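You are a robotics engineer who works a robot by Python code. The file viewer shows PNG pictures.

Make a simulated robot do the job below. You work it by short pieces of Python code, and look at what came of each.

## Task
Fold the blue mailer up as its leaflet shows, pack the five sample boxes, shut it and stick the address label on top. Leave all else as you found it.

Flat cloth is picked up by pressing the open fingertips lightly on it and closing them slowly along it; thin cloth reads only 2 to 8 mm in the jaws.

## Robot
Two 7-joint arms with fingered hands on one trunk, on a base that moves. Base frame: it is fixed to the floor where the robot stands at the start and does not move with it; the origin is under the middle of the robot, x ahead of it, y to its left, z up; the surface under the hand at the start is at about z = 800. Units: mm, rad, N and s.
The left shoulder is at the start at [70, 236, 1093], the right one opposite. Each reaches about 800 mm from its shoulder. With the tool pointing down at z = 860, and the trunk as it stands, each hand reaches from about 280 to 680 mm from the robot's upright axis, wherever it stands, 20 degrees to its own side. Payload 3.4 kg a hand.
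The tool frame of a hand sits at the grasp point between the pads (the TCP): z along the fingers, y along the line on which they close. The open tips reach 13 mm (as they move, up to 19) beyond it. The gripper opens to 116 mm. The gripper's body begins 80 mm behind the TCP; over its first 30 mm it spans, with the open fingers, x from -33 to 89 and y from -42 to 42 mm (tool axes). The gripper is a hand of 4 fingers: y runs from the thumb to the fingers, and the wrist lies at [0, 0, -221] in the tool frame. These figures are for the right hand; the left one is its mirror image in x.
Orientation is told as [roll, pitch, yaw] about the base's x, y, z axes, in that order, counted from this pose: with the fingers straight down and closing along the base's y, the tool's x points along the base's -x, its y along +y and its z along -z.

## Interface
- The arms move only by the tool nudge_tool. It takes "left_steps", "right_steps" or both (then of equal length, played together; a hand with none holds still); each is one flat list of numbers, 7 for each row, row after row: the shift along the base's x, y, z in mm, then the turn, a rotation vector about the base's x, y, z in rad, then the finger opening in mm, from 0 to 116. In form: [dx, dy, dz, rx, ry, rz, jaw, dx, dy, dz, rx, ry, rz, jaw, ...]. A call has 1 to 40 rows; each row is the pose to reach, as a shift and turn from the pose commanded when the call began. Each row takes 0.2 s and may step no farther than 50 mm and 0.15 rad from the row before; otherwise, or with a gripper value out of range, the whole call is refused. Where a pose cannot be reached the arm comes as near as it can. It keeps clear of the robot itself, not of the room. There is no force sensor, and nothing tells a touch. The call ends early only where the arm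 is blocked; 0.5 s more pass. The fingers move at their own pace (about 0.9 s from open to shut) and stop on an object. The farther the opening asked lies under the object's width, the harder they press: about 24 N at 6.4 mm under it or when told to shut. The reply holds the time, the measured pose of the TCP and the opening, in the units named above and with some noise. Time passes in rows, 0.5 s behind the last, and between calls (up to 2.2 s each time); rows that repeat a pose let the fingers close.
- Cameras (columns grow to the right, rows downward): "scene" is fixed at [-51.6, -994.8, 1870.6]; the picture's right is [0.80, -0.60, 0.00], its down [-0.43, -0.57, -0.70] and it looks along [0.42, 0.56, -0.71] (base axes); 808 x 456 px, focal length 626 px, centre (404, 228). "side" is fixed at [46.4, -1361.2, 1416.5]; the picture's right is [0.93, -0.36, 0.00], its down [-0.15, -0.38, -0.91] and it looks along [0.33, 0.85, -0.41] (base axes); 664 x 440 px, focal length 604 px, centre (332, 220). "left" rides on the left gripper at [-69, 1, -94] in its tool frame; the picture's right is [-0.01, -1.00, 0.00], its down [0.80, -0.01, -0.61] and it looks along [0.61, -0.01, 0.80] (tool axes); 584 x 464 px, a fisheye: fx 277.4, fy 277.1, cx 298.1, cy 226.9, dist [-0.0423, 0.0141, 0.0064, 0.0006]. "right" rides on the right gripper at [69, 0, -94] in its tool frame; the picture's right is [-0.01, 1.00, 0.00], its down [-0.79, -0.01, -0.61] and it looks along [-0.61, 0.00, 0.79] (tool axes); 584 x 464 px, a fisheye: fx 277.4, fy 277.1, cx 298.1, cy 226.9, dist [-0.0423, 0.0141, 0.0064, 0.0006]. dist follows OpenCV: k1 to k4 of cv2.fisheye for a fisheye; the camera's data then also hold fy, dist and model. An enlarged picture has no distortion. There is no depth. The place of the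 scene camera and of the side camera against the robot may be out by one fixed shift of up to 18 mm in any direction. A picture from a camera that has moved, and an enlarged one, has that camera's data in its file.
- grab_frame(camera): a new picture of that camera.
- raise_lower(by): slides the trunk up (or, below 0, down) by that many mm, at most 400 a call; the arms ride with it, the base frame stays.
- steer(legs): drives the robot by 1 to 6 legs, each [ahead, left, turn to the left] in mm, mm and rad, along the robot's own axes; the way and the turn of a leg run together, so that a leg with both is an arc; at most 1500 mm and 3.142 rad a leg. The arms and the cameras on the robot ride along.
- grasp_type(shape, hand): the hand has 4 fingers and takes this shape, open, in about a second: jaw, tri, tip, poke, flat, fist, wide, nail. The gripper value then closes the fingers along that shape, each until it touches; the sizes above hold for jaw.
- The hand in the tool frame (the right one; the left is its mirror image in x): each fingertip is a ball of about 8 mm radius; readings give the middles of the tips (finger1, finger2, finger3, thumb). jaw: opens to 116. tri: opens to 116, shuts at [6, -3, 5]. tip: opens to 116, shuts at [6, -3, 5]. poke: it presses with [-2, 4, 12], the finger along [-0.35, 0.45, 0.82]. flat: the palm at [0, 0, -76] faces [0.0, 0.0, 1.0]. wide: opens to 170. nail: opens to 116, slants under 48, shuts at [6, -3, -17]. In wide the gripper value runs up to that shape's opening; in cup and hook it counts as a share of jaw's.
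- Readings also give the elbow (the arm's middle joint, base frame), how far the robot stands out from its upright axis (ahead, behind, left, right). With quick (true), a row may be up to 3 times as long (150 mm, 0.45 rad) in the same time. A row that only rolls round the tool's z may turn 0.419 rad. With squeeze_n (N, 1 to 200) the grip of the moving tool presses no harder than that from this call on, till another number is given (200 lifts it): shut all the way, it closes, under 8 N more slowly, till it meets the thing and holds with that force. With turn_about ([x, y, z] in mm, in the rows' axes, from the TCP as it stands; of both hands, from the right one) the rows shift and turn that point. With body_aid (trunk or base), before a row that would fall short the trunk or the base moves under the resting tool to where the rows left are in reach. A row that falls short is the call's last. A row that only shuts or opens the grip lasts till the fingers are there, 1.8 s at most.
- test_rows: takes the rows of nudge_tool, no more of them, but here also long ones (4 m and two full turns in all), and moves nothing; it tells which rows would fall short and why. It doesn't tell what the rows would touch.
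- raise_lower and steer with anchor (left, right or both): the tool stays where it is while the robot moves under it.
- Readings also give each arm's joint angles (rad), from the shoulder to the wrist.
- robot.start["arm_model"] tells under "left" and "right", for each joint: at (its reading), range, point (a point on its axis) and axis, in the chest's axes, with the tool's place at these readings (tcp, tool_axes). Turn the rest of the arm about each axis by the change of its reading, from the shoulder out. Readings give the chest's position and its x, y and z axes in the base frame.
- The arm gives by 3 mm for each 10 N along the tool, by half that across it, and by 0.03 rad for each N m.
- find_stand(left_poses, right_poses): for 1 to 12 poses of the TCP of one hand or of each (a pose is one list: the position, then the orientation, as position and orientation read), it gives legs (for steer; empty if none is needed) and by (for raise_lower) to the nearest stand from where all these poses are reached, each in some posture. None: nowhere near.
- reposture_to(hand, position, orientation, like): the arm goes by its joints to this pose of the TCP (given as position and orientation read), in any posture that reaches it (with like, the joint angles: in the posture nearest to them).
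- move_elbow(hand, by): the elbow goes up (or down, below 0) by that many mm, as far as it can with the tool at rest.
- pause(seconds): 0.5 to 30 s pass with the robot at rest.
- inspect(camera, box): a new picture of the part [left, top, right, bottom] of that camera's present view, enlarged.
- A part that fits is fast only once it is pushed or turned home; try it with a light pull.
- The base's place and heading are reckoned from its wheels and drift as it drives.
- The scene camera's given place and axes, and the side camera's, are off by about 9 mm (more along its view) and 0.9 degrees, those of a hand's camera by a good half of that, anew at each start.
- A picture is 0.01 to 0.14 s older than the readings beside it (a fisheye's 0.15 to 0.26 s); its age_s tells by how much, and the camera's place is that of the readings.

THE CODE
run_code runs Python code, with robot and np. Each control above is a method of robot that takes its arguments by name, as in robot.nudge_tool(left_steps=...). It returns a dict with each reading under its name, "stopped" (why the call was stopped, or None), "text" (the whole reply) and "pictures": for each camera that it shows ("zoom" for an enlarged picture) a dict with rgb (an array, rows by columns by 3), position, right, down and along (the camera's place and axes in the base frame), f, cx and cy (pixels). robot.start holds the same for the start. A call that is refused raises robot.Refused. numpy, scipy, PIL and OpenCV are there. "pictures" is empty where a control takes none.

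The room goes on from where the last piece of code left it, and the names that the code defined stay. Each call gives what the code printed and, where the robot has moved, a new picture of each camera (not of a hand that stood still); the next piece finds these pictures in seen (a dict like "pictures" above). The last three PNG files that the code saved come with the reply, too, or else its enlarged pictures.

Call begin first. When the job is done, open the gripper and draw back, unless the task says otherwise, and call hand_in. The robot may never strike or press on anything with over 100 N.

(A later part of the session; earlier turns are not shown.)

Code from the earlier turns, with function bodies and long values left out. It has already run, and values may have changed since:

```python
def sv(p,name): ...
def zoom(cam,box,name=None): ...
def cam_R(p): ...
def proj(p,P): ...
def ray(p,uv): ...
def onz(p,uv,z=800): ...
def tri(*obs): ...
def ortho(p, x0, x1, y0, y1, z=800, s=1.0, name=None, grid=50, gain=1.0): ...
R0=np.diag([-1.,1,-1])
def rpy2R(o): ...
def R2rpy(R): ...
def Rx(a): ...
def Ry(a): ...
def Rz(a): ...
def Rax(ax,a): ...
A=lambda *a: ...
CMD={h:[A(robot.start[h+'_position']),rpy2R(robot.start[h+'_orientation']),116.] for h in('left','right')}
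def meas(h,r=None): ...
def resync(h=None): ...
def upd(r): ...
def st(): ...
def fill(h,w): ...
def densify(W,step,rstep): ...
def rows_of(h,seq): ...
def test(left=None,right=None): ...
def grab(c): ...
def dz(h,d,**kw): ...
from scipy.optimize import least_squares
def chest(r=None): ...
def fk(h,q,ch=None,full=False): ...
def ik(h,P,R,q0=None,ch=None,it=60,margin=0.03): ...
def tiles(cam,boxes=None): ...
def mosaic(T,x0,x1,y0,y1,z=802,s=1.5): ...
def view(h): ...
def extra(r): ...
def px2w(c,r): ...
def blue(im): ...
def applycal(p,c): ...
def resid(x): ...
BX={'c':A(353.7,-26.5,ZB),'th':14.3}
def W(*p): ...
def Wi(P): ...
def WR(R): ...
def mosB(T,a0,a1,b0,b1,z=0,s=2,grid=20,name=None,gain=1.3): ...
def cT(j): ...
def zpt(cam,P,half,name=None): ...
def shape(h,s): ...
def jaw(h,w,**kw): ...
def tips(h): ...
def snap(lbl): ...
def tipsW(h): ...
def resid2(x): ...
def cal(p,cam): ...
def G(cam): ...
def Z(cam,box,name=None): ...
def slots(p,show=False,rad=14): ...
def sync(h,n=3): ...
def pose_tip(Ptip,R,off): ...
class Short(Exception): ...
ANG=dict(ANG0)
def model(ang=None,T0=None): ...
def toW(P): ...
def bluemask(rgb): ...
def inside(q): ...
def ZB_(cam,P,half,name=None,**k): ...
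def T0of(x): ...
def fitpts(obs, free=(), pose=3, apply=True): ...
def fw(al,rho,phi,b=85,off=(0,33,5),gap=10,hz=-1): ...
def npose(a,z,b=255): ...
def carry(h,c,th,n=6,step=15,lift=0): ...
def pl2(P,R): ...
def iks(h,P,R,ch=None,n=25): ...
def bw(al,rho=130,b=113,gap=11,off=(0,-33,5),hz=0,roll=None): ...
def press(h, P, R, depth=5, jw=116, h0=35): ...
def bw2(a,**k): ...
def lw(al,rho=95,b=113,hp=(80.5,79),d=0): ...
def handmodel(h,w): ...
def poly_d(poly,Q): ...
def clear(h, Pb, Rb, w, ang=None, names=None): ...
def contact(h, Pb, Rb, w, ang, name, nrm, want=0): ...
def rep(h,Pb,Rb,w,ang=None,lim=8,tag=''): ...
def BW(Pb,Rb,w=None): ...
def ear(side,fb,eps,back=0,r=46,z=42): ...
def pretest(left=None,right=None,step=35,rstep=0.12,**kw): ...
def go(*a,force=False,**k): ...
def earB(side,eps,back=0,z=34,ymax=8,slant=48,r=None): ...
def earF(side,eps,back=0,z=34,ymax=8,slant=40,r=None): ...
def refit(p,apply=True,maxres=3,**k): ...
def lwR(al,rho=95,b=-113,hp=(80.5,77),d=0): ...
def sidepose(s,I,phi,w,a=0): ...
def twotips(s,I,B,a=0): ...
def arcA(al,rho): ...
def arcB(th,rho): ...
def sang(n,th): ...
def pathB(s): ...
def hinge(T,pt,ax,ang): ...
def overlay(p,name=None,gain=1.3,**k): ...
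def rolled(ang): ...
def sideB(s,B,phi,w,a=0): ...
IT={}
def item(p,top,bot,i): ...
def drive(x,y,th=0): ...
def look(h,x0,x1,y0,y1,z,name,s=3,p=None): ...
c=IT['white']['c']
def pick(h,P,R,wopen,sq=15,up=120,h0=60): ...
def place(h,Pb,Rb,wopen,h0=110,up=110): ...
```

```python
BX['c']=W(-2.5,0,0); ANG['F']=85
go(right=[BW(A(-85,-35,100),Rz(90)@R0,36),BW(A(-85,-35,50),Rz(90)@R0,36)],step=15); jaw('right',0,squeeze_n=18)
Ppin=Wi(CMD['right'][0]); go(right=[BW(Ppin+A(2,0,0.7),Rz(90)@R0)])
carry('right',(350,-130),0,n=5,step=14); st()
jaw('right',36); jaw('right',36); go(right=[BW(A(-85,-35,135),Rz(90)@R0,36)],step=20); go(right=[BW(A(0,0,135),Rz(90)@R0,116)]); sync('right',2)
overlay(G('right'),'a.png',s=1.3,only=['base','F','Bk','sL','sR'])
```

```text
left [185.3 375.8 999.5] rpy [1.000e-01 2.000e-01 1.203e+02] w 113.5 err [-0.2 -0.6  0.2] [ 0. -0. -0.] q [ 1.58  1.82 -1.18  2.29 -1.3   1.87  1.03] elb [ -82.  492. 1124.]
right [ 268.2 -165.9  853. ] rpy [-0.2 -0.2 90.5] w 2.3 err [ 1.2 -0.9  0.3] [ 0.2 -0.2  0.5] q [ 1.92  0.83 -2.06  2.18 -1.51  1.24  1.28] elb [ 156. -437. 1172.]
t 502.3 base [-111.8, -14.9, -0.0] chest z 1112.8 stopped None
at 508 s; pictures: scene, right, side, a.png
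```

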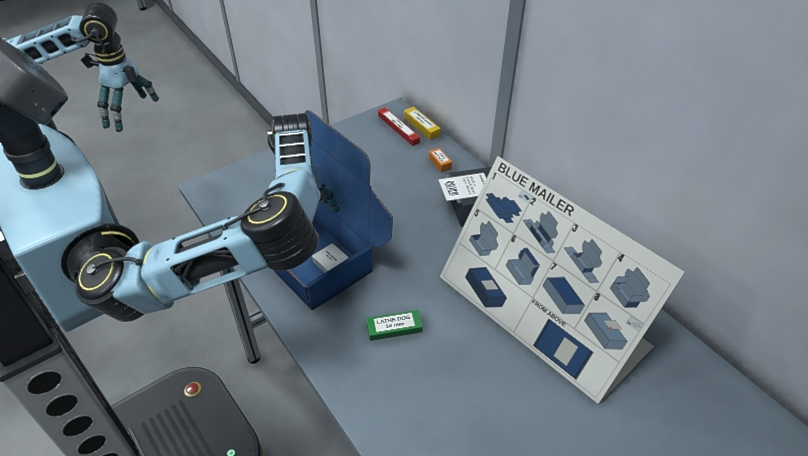

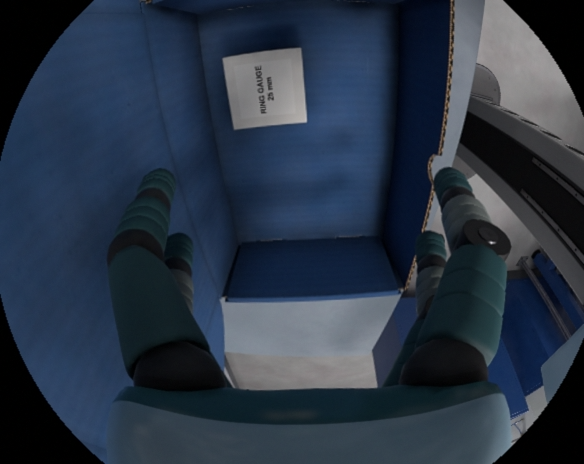

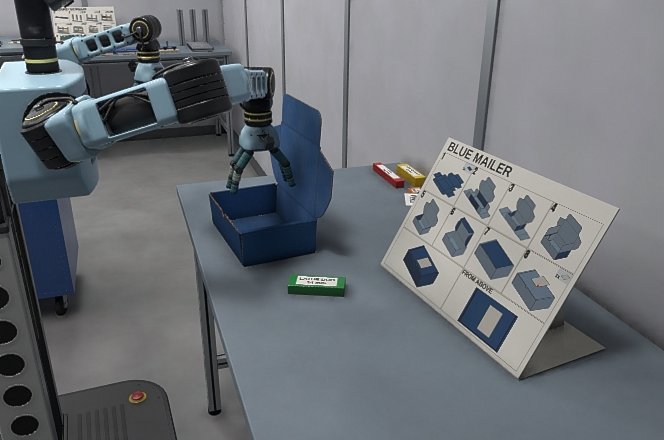

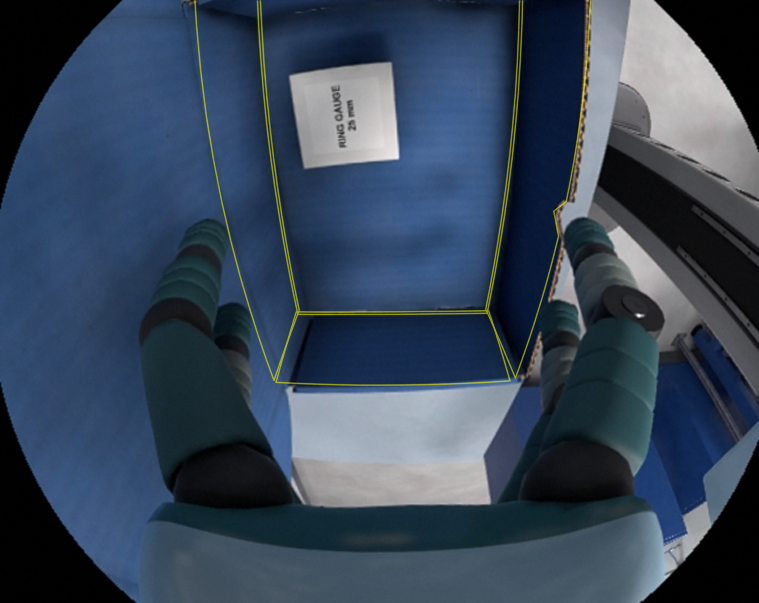

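```python
def fit3(obs,apply=True):
    def rr(x):
        o=[]
        for p,P,uv in obs:
            Q=W(*(Rz(x[2])@A(P)+A(x[0],x[1],0))); d=ray(p,uv); v=Q-A(p['position']); o+=list((v-d*(v@d))*min(1,400/np.linalg.norm(v)))
        return np.array(o)
    s=least_squares(rr,np.zeros(3),loss='soft_l1'); print('fit',np.round(s.x,1),'res',np.round(np.linalg.norm(s.fun.reshape(-1,3),axis=1),1))
    if apply: BX['c']=W(s.x[0],s.x[1],0); BX['th']+=s.x[2]; print('BX',np.round(BX['c'],1),round(BX['th'],2))
pr=G('right')
fit3([(pr,(79,118,78),(226,297)),(pr,(-79,118,78),(399,290)),(pr,(76.5,118,1),(242,241)),(pr,(-76.5,118,1),(380,236)),(pr,(79,-118,0),(196,15)),(pr,(-86,0,66),(428,168))])
def loc(p,uvs,z): return np.round([Wi(onz(p,u,802+z))[:2] for u in uvs],1)
print(loc(pr,[(223,58),(301,48),(307,122),(233,129)],22))
```

```text
fit [-3.2  5.3  3.1] res [0.3 0.8 2.2 0.9 1.4 3.7]
BX [ 346.8 -124.7  802. ] 3.07
[[ 56.  -75.1]
 [ -1.3 -75.9]
 [ -2.3 -16.9]
 [ 56.1 -16.4]]
at 508 s; pictures: none, as the robot has not moved
```

```python
Ry90=Rz(90)@R0
go(right=[BW(A(15,22,125),Ry90,0)]); jaw('right',0)
go(right=[BW(A(22,22,60),Ry90),BW(A(22,22,18),Ry90)],step=15); go(right=[BW(A(22,-11,18),Ry90)],step=4); go(right=[BW(A(22,-2,18),Ry90)],step=5)
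go(right=[BW(A(10,-2,110),Ry90)],step=20); go(right=[BW(A(-38,-62,110),R0)]); pr=G('right'); overlay(pr,'a.png',only=['base','F','Bk','sL','sR'])
rep('right',A(-38,-62,18),R0,0)
go(right=[BW(A(-38,-62,18),R0)],step=15); go(right=[BW(A(-9,-62,18),R0)],step=4); go(right=[BW(A(-16,-62,18),R0)],step=5); go(right=[BW(A(-16,-62,130),R0)],step=20)
overlay(G('right'),'b.png',only=['base','F','Bk','sL','sR'])
c=IT['green']['c']
go(right=[((340,-330,940),Rz(90)@R0,70),((c[0],c[1],905),Rz(153)@R0,70)]); sync('right',2)
zw=look('right',c[0]-80,c[0]+80,c[1]-80,c[1]+80,825,'c.png',s=4)
```

```text
[-38. -62.  18.] {'base': (5.4, 'tip')}
at 534 s; pictures: scene, right, side, a.png, b.png, c.png
```

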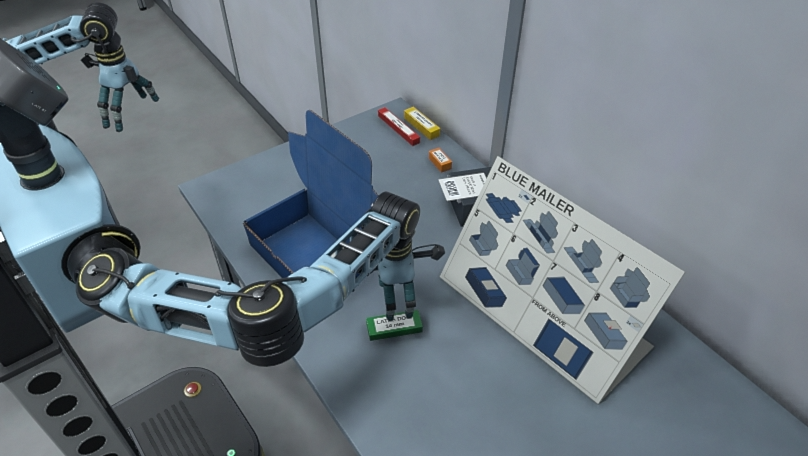

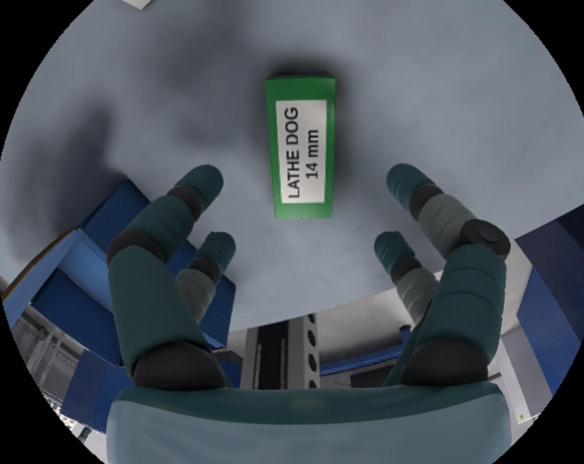

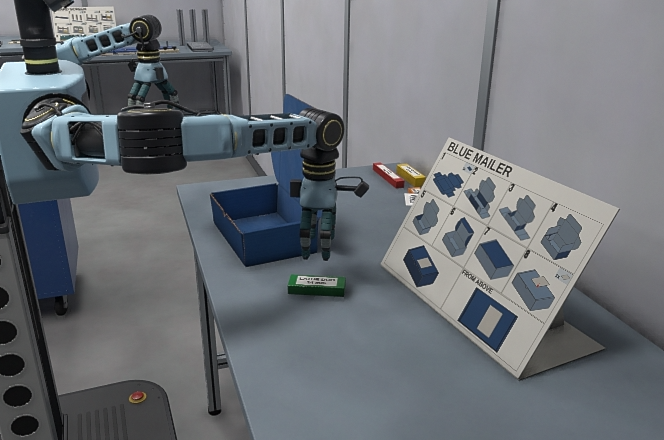

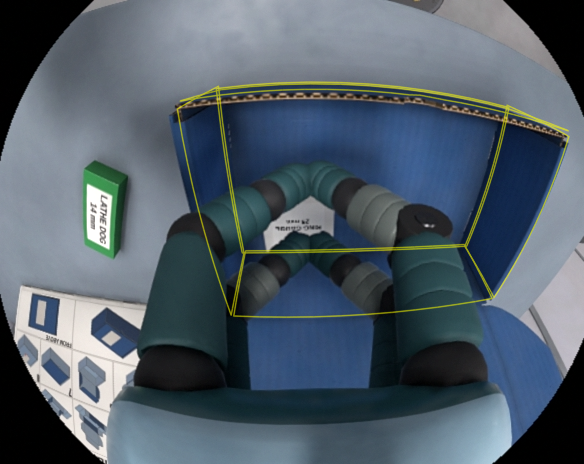

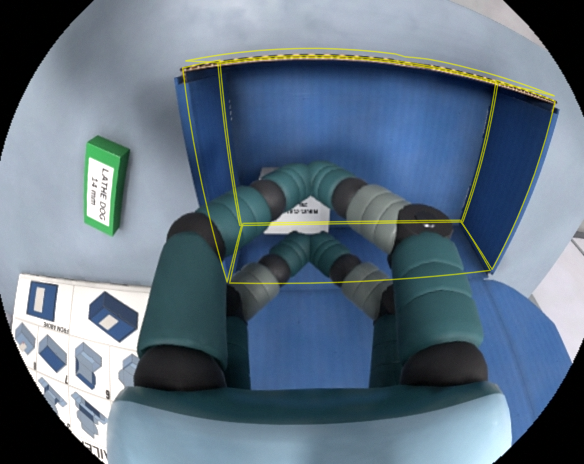

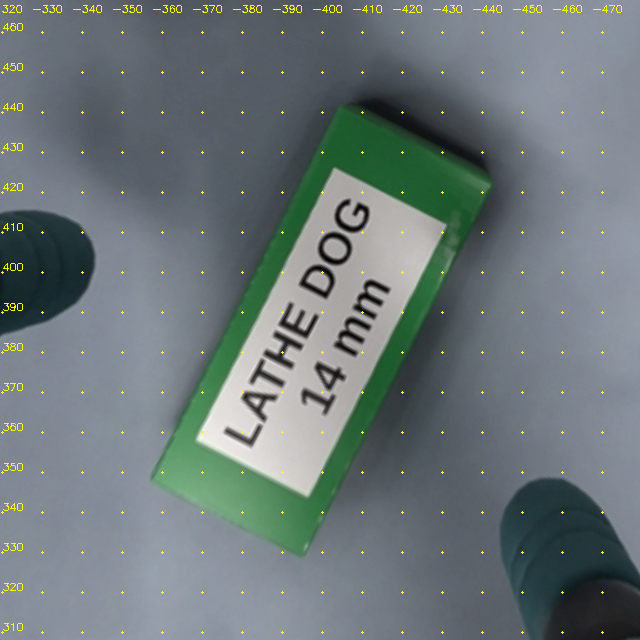

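```python
pick('right',(385.4,-400,818),Rz(153.3)@R0,62,up=125)
go(right=[((330,-300,945),Rz(110)@R0),BW(A(0,28,130),Ry90)])
pr=G('right'); overlay(pr,'a.png',only=['base','F','Bk','sL','sR']); rep('right',A(6,28,18.5),Ry90,52)
place('right',(6,28,18.5),Ry90,54)
pr=G('right'); overlay(pr,'b.png',only=['base','F','Bk','sL','sR'])
```

```text
err [-0.8  0.2 -1.3] tips [[19.5, 28.0, 4.8], [-19.8, 28.3, 3.7], [-18.9, -27.1, 4.4], [17.7, -27.2, 4.0]]
tips [[19.5, 28.0, 4.8], [-19.8, 28.3, 3.7], [-18.9, -27.1, 4.4], [17.7, -27.2, 4.0]]
 [ 6. 28. 18.] {'base': (5.9, 'tip')}
err [ 0.1 -1.3 -1.3]
[[19.5, 34.9, 5.0], [-18.8, 35.2, 3.5], [-19.1, -35.0, 4.9], [18.1, -34.8, 4.9]]
at 555 s; pictures: scene, right, side, a.png, b.png
```

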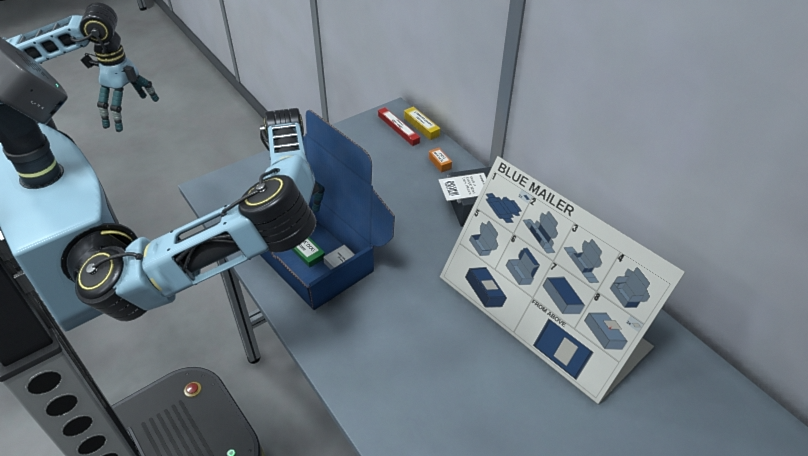

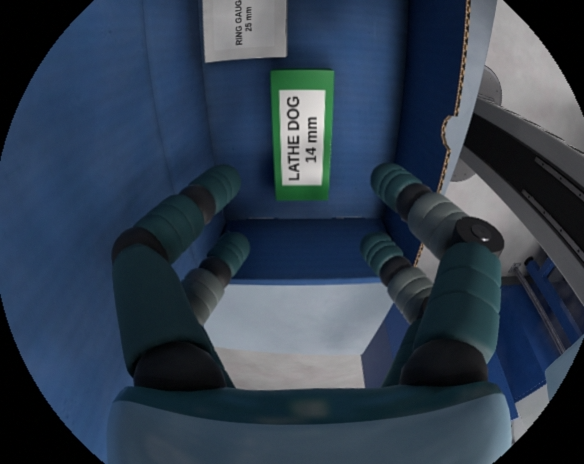

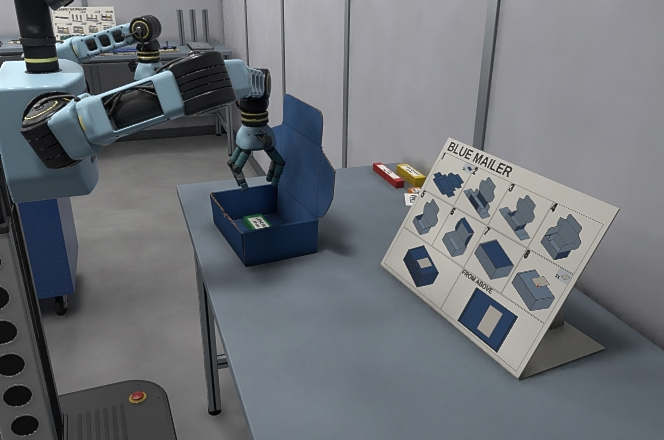

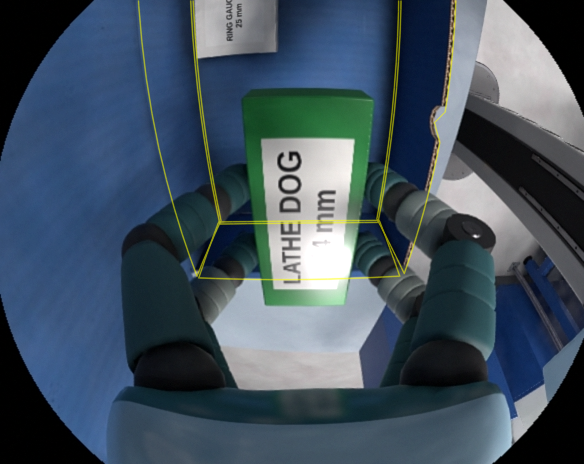

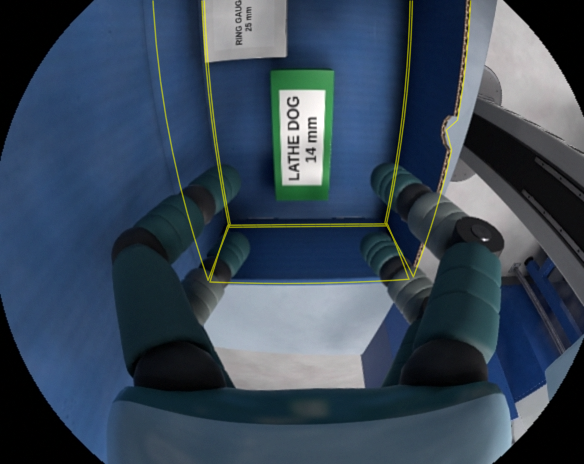

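```python
BX['c']=W(1.5,0,0)
go(right=[BW(A(-20,28,125),Rz(45)@R0,24),BW(A(-48,28,120),R0,24)]); sync('right',2); rep('right',A(-48,28,18),R0,24)
go(right=[BW(A(-48,28,60),R0),BW(A(-48,28,18),R0)],step=12); go(right=[BW(A(10,28,18),R0)],step=4); go(right=[BW(A(0,28,18),R0)],step=5); go(right=[BW(A(0,10,135),R0)],step=20)
go(right=[BW(A(-10,0,150),Ry90,116)]); pr=G('right'); overlay(pr,'a.png',only=['base','F','Bk','sL','sR'])
```

```text
[-48.  28.  18.] {'base': (5.4, 'tip'), 'F': (6.2, 'tip')}
at 572 s; pictures: scene, right, side, a.png
```

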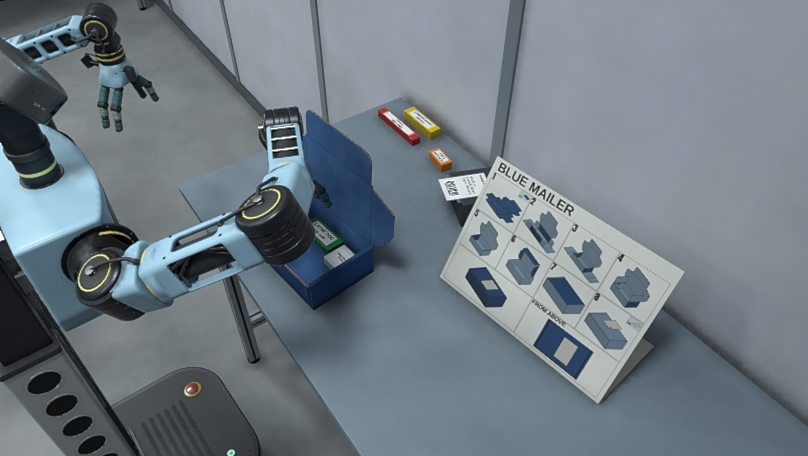

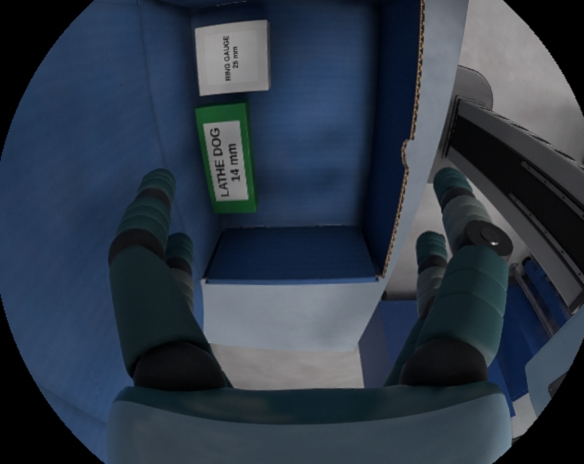

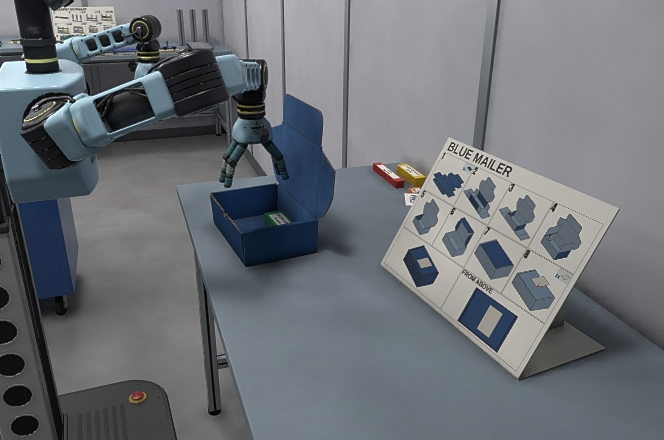

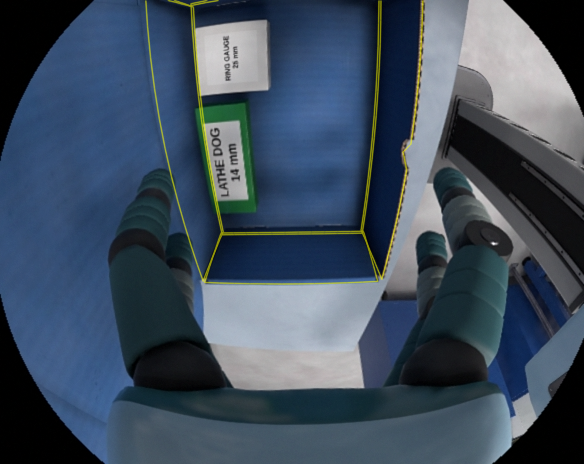

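```python
go(right=[BW(A(-60,-150,150),Ry90),((90,-520,980),Rz(60)@R0,40)],left=[((260,330,1000),Rz(90)@R0,60)]); st()
drive(60,-70); st()
```

```text
left [ 260.   327.8 1001. ] rpy [-0.2 -0.2 90. ] w 59.4 err [ 0.  -2.2  1. ] [ 0.2 -0.2 -0. ] q [ 1.61  1.46 -1.23  2.11 -1.37  1.88  0.68] elb [  18.  488. 1120.]
right [  87.1 -518.2  980.3] rpy [ 0.2  0.1 60.1] w 39.5 err [-2.9  1.8  0.3] [-0.   0.2  0.1] q [ 1.82  2.26 -1.37  2.22 -1.46  1.98  0.49] elb [-189. -482. 1080.]
t 575.9 base [-111.8, -14.9, -0.0] chest z 1112.2 stopped None
drive [61.4, -71.6, 0.003] None []
left [ 431.9  271.6 1001.2] rpy [-0.2 -0.2 90.1] w 59.5 err [-0.1  0.   0.1] [ 0.  0. -0.] q [ 1.61  1.46 -1.23  2.11 -1.37  1.88  0.68] elb [ 192.  433. 1124.]
right [ 262.4 -575.6  981.9] rpy [ 0.2  0.1 60.1] w 39.4 err [0. 0. 0.] [0. 0. 0.] q [ 1.82  2.26 -1.37  2.22 -1.46  1.98  0.49] elb [ -12. -539. 1082.]
t 579.8 base [61.4, -71.6, 0.003] chest z 1111.3 stopped None
at 580 s; pictures: scene, right, left, side
```

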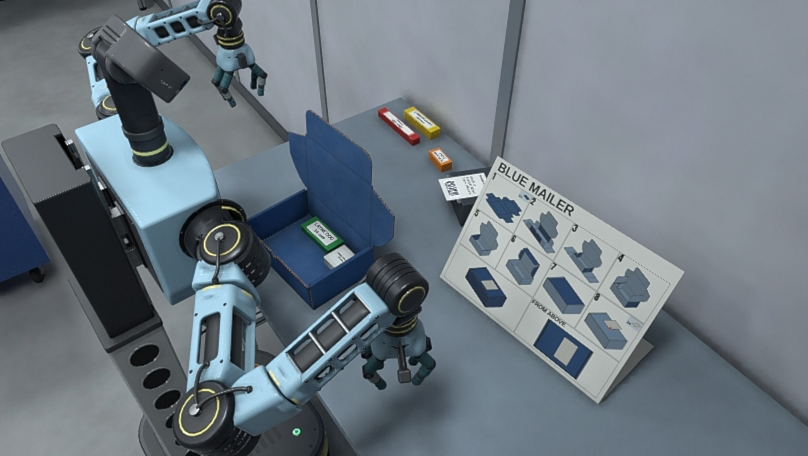

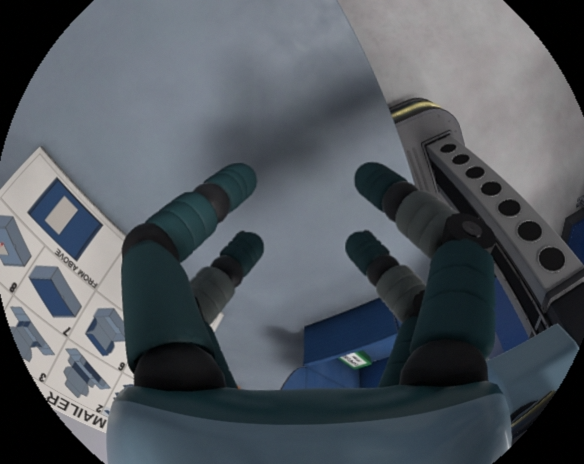

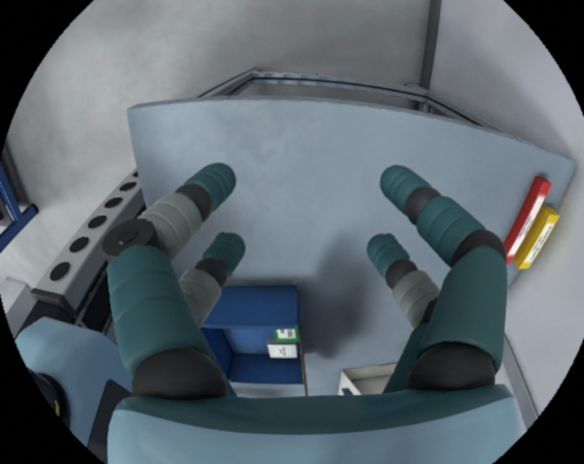

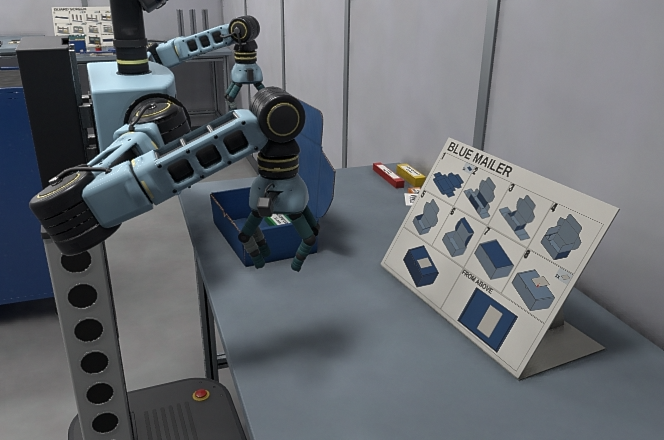

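```python
drive(200,-75,-15)
go(left=[((770,150,930),Rz(88)@Ry(0)@R0,116)]); sync('left',2); st(); pl=G('left')
z1=look('left',770,950,30,270,822,'a.png',s=4,p=pl)
```

```text
drive [204.0, -73.6, -0.259] None []
left [773.1 150.4 930.7] rpy [ 0.1  0.  87.9] w 114.9 err [0.1 0.  0. ] [ 0. -0.  0.] q [ 1.47  1.14 -1.32  1.61 -1.6   1.73  0.69] elb [ 528.  328. 1107.]
right [ 265.6 -614.   980. ] rpy [ 0.2  0.2 45.1] w 39.4 err [ 0.2 -0.   0. ] [-0. -0. -0.] q [ 1.82  2.26 -1.37  2.22 -1.46  1.98  0.49] elb [   9. -507. 1078.]
t 587.0 base [204.0, -73.6, -0.258] chest z 1110.8 stopped None
at 587 s; pictures: scene, right, left, side, a.png
```

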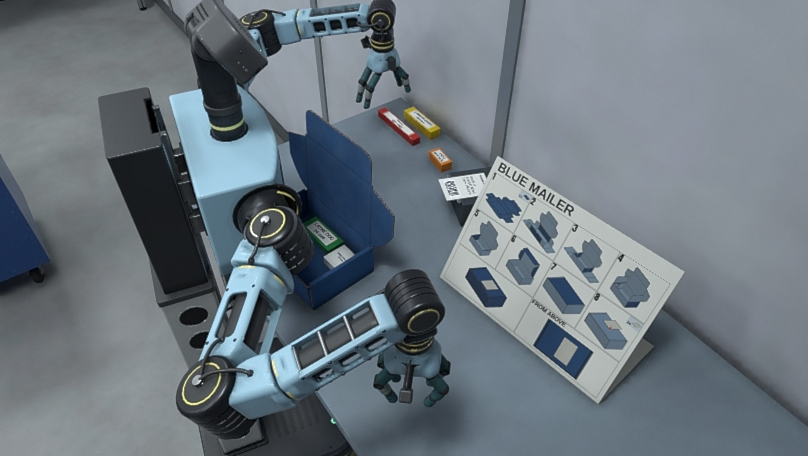

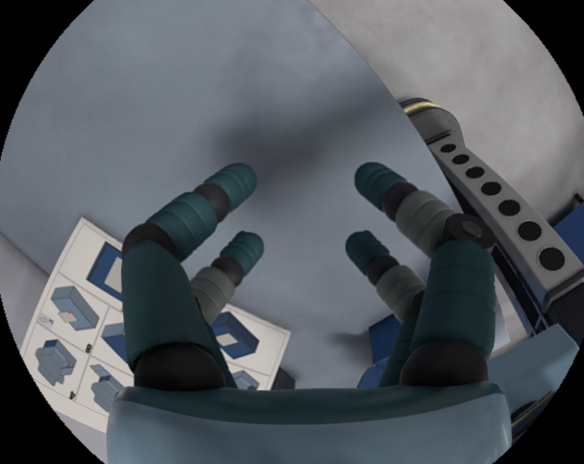

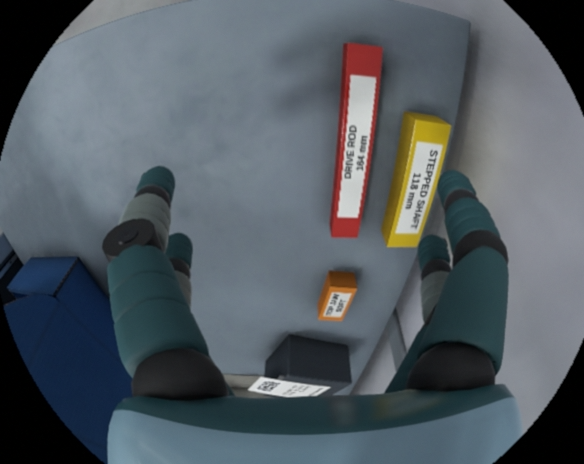

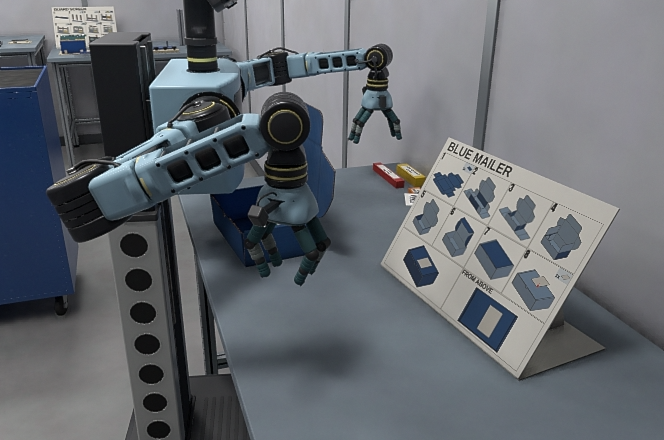

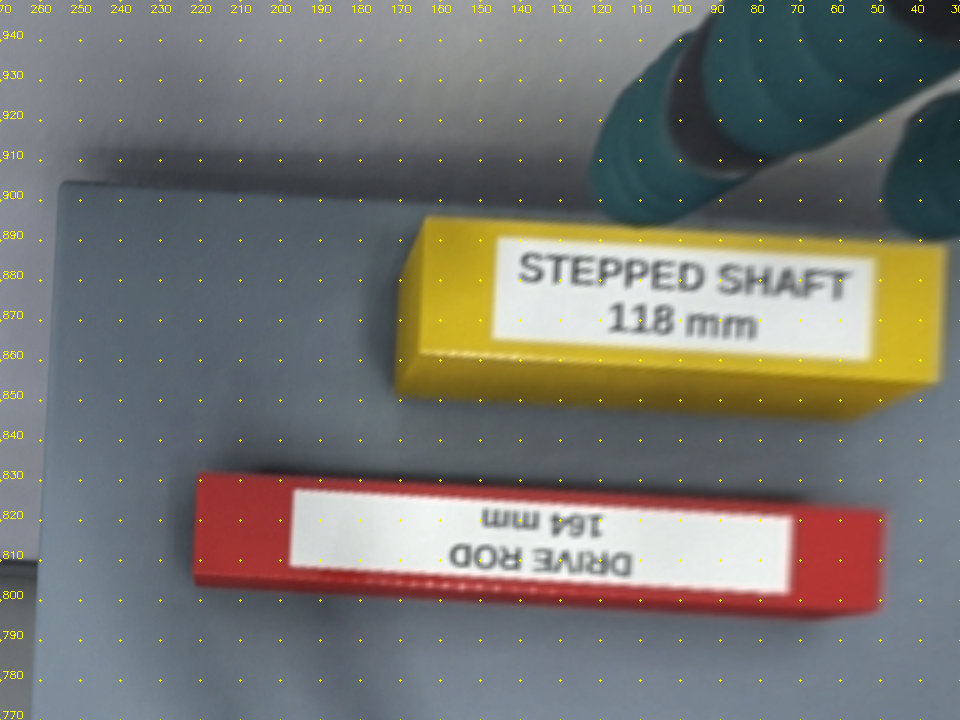

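```python
Rr=Rz(86.9)@R0
print(pretest(left=[((813,135.5,880),Rr,35),((813,135.5,820),),((813,135.5,900),),((520,175,900),Rz(90)@R0),((520,175,820),)]))
pick('left',(813.3,135.5,820),Rr,35,up=70,h0=50)
def setdown(h,P,R,wopen,h0=60,up=80):
    go(**{h:[(A(P)+A(0,0,h0),R)]},step=25); e=meas(h)[0]-CMD[h][0]; CMD[h][0]=CMD[h][0]+e*0.6
    go(**{h:[(A(P)+A(0,0,15),R)]},step=15); go(**{h:[(A(P),R)]},step=4); print('err',np.round(meas(h)[0]-CMD[h][0],1))
    jaw(h,wopen); jaw(h,wopen); go(**{h:[(A(P)+A(0,0,25),R)]},step=8); go(**{h:[(A(P)+A(0,0,up),R)]},step=20)
setdown('left',(500,180,820),Rz(90)@R0,45); st()
```

```text
(['left hand would fall short: row 15, 16, 17, 18, 19 (row 15: joint 4 at its end (1 is at the shoulder); short by 16.0 mm and 0.0 rad; the last pose is in reach with the trunk moved by 100.0 mm; with body_aid the robot looks for a place from which the rows are in reach)'], 19)
err [-1.2  0.6 -0.1] tips [[-19.3, 17.7, 4.1], [19.2, 18.0, 5.0], [19.4, -18.0, 4.4], [-19.0, -18.2, 3.9]]
tips [[-19.3, 17.7, 4.1], [19.2, 18.0, 5.0], [19.4, -18.0, 4.4], [-19.0, -18.2, 3.9]]
of 13 rows: ['left hand would fall short: row 11, 12, 13 (row 11: joint 4 at its end (1 is at the shoulder); short by 16.0 mm and 0.0 rad; the last pose is in reach with the trunk moved by 150.0 mm; with body_aid the robot looks for a place from which the rows are in reach)']
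Traceback (most recent call last):
  File "code94", line 9, in <module>
    setdown('left',(500,180,820),Rz(90)@R0,45); st()
    ~~~~~~~^^^^^^^^^^^^^^^^^^^^^^^^^^^^^^^^^^^
  File "code94", line 6, in setdown
    go(**{h:[(A(P)+A(0,0,h0),R)]},step=25); e=meas(h)[0]-CMD[h][0]; CMD[h][0]=CMD[h][0]+e*0.6
    ~~^^^^^^^^^^^^^^^^^^^^^^^^^^^^^^^^^^^^
  File "code50", line 11, in go
    if bad: print('of',n,'rows:',bad); raise Short('test failed, nothing moved')
                                       ^^^^^^^^^^^^^^^^^^^^^^^^^^^^^^^^^^^^^^^^^
Short: test failed, nothing moved
at 595 s; pictures: scene, left, side
```

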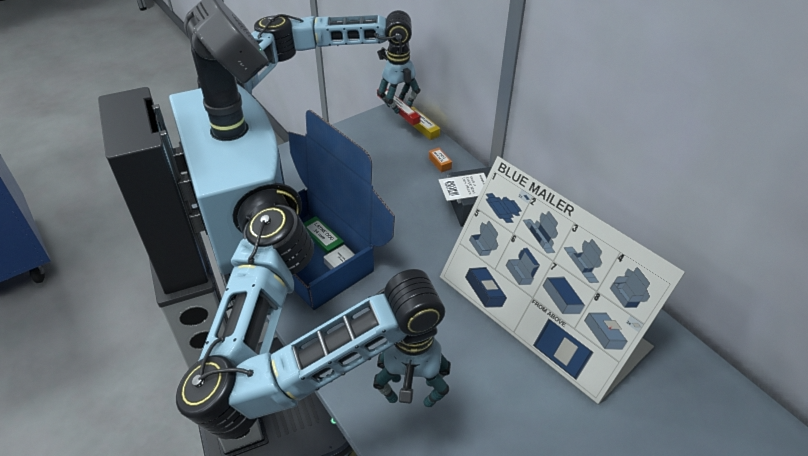

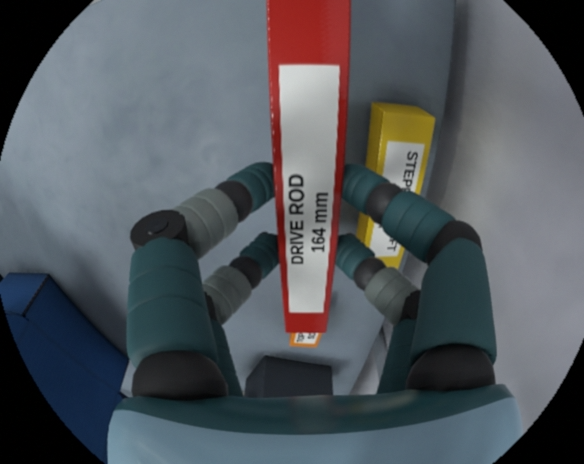

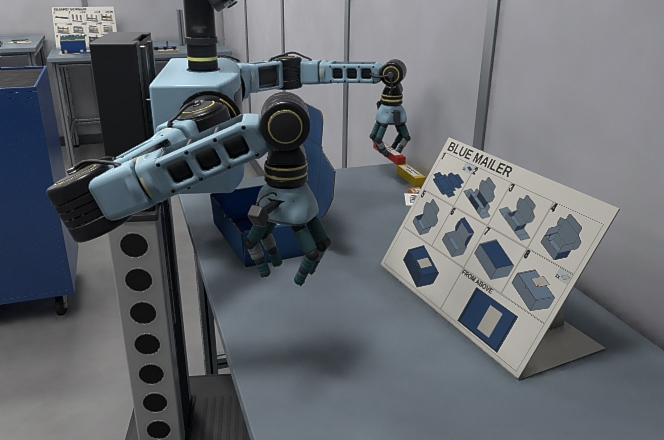

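```python
setdown('left',(600,175,820),Rz(90)@R0,45)
go(left=[((825,104,885),Rr,116)]); sync('left',2); pl=G('left')
z1=look('left',800,960,20,200,830,'a.png',s=4,p=pl); print(tipsW('left'))
```

```text
err [-0.9  0.1  0.4]
[[759.83004313 126.28869855 880.33971741]
 [758.18850688  87.12298553 881.45429476]
 [891.20427026  80.22330196 880.05391666]
 [892.0635159  119.63494275 879.843519  ]]
at 608 s; pictures: scene, left, side, a.png
```

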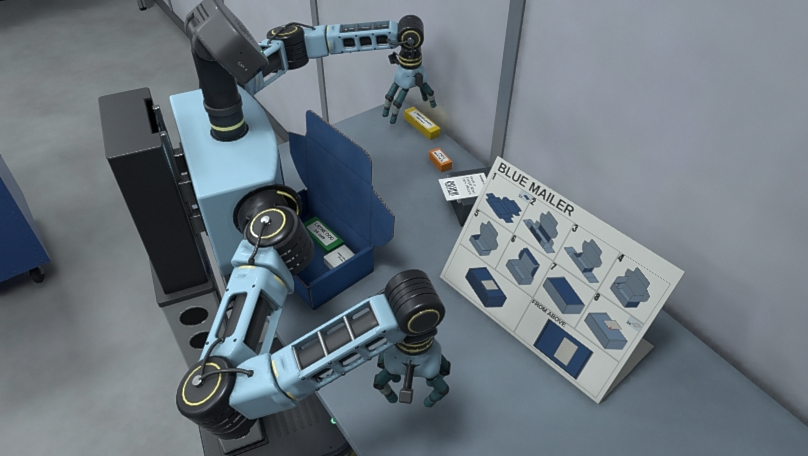

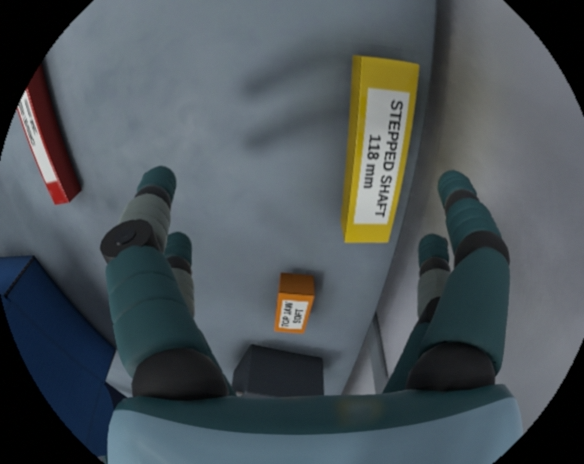

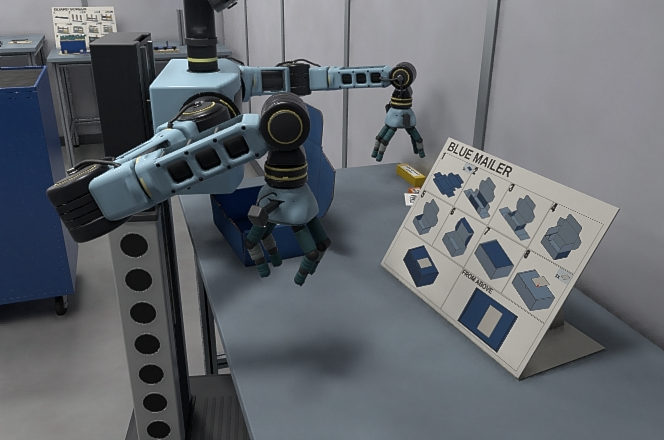

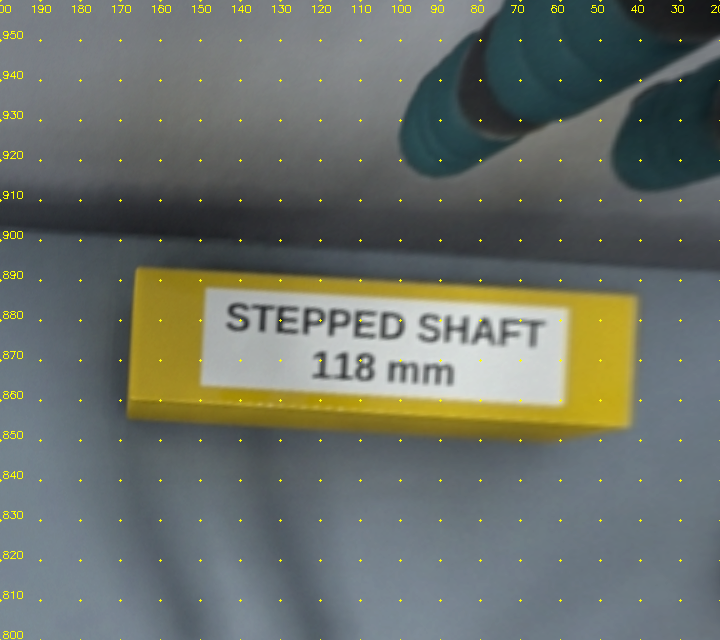

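```python
go(left=[((834.5,105,850),Rr)],step=12); print(np.round(meas('left')[0]-CMD['left'][0],1)); go(left=[((834.5,105,821),Rr)],step=5); print(np.round(meas('left')[0]-CMD['left'][0],1),tips('left').tolist())
go(left=[((785,107,821),Rr)],step=5); go(left=[((795,107,821),Rr)],step=5); go(left=[((800,107,890),Rr)],step=15); sync('left',2)
pl=G('left'); z1=look('left',750,910,20,200,830,'a.png',s=4,p=pl); z2=look('left',760,870,-110,10,827,'b.png',s=4,p=pl); print(pl['position'])
```

```text
[ 0.8  0.3 -0.9]
[-0.1 -0.2 -1. ] [[-19.4, 66.3, 5.4], [19.8, 65.8, 4.4], [19.4, -67.4, 5.0], [-20.0, -66.1, 5.1]]
[801.15556872 176.05309748 983.47215004]
at 616 s; pictures: scene, left, side, a.png, b.png
```

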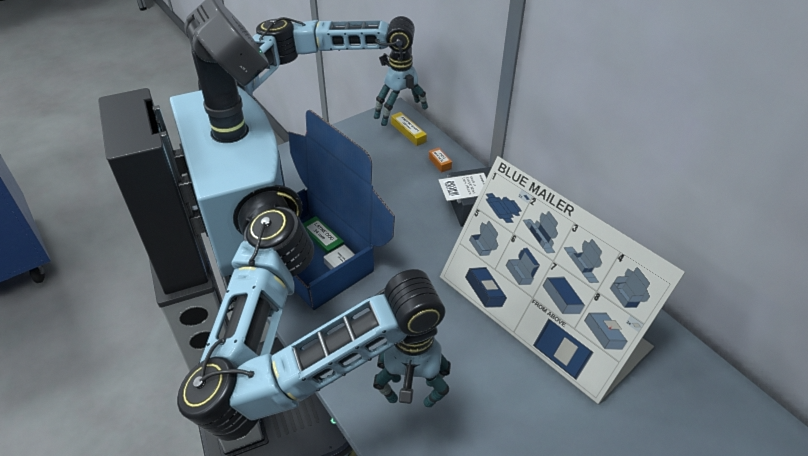

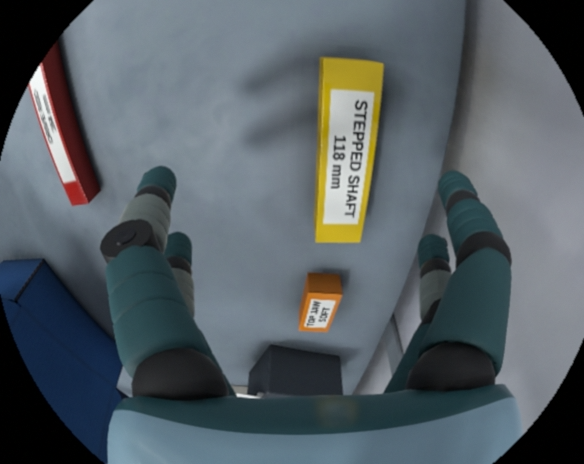

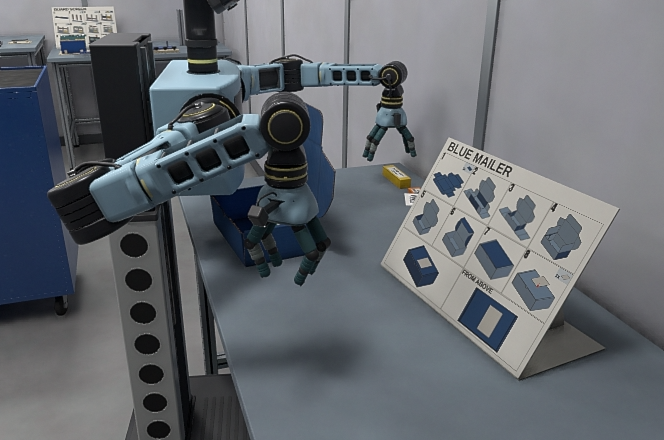

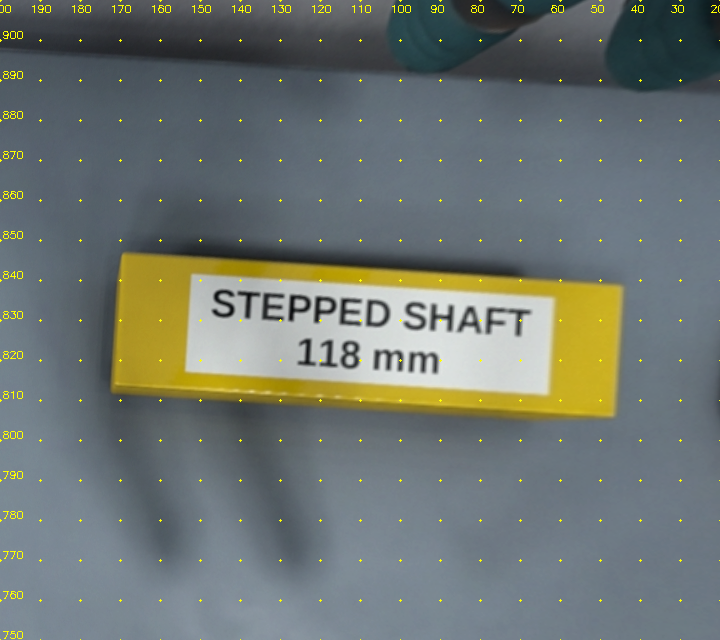

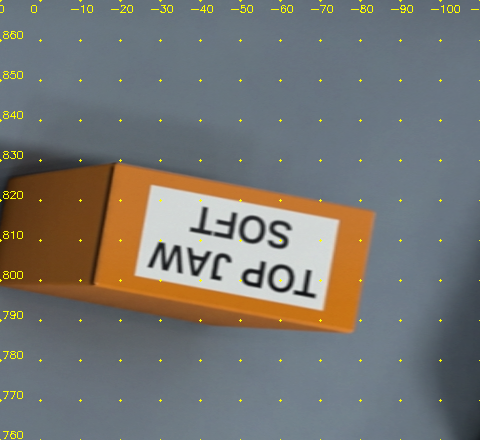

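```python
pick('left',(826,108,821),Rz(86.4)@R0,48,up=60,h0=55)
setdown('left',(668,160,821),Rz(90)@R0,48)
go(left=[((800,-20,905),Rz(79.6)@R0,60)]); sync('left',2); st(); pl=G('left'); plD=pl
z2=look('left',750,870,-110,10,824,'a.png',s=4,p=pl); zD1=Z('left',[190,190,430,400],'b.png')
```

```text
err [ 2.3 -1.3 -0.2] tips [[-19.1, 24.5, 3.6], [18.6, 22.9, 3.9], [18.1, -20.8, 4.2], [-19.5, -19.6, 3.7]]
tips [[-19.1, 24.5, 3.6], [18.6, 22.9, 3.9], [18.1, -20.8, 4.2], [-19.5, -19.6, 3.7]]
err [ 0.5 -0.9  0.8]
left [798.9 -19.7 906.9] rpy [-0.2 -0.3 79.9] w 58.6 err [0.  0.1 0. ] [-0.  0. -0.] q [ 1.49  0.64 -1.39  1.33 -1.67  1.69  0.76] elb [ 597.  208. 1098.]
right [ 264.6 -613.8  981. ] rpy [ 0.2  0.1 45.1] w 39.4 err [-0.8  0.2  1. ] [ 0.1 -0.1 -0. ] q [ 1.82  2.26 -1.36  2.22 -1.45  1.99  0.49] elb [   7. -506. 1079.]
t 636.9 base [204.0, -73.6, -0.258] chest z 1109.3 stopped None
at 637 s; pictures: scene, left, side, a.png, b.png
```

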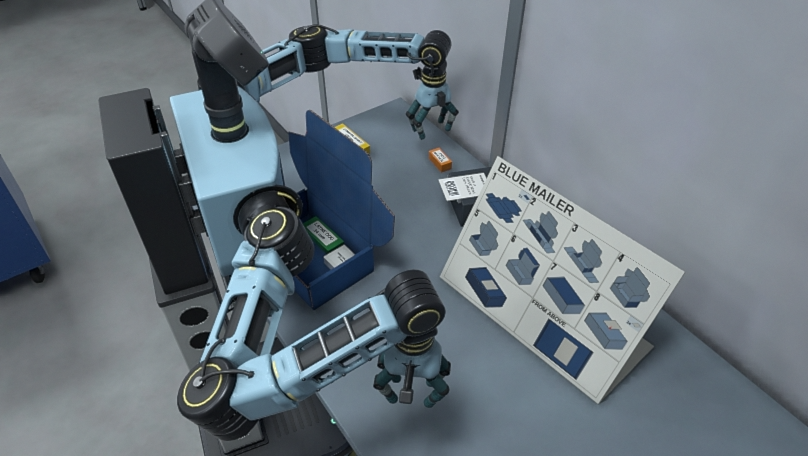

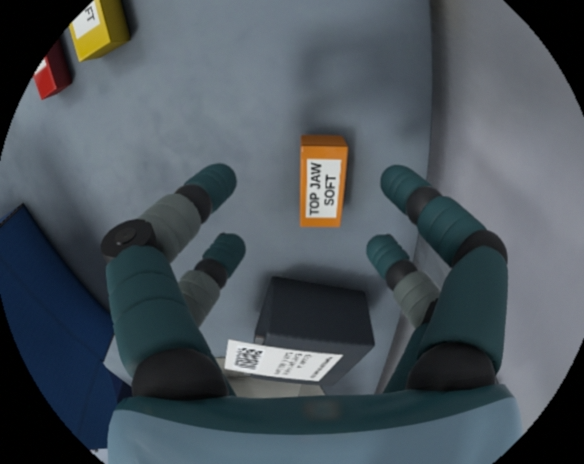

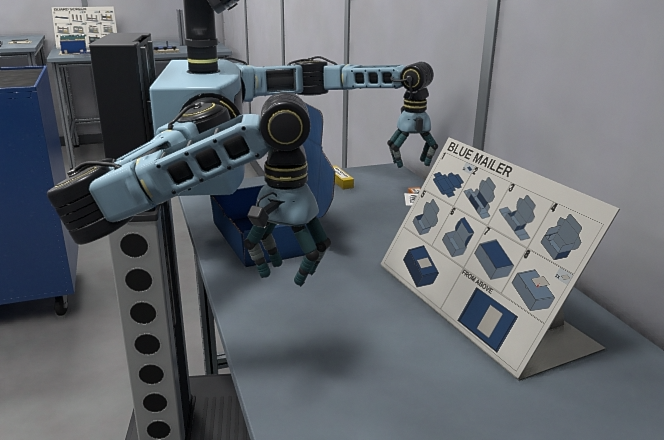

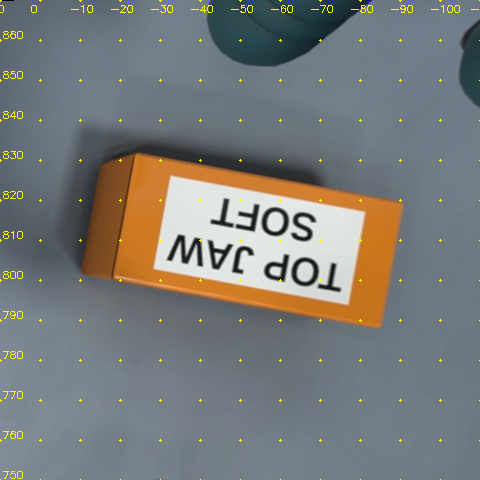

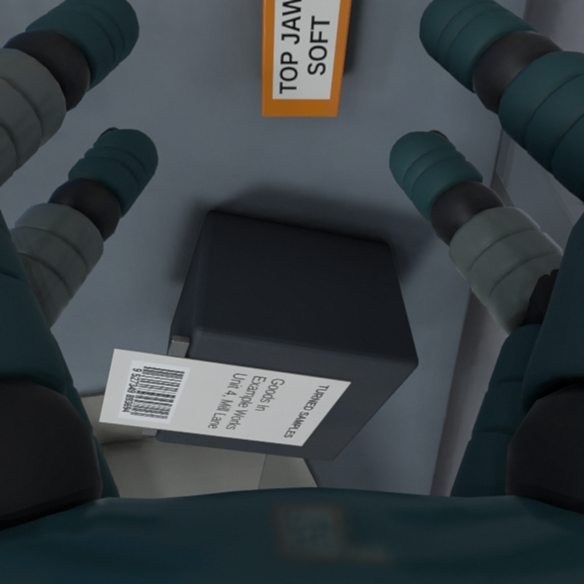

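```python
print('dispenser foot',np.round(onz(plD,(272,277),799.5)),np.round(onz(plD,(366,292),799.5)))
zS=cal(zoom('scene',[430,160,510,215]),'scene'); sv(zS,'a.png'); zSi=cal(zoom('side',[385,170,445,215]),'side'); sv(zSi,'b.png')
pick('left',(810,-54.3,819),Rz(79.3)@R0,46,up=80,h0=55)
```

```text
dispenser foot [ 744. -163.  800.] [ 844. -209.  800.]
err [ 0.6 -1.8 -1.1] tips [[-19.5, 23.0, 4.7], [18.9, 23.4, 4.0], [19.1, -18.6, 4.3], [-19.2, -18.9, 4.3]]
tips [[-19.5, 23.0, 4.7], [18.9, 23.4, 4.0], [19.1, -18.6, 4.3], [-19.2, -18.9, 4.3]]
at 646 s; pictures: scene, left, side, a.png, b.png
```

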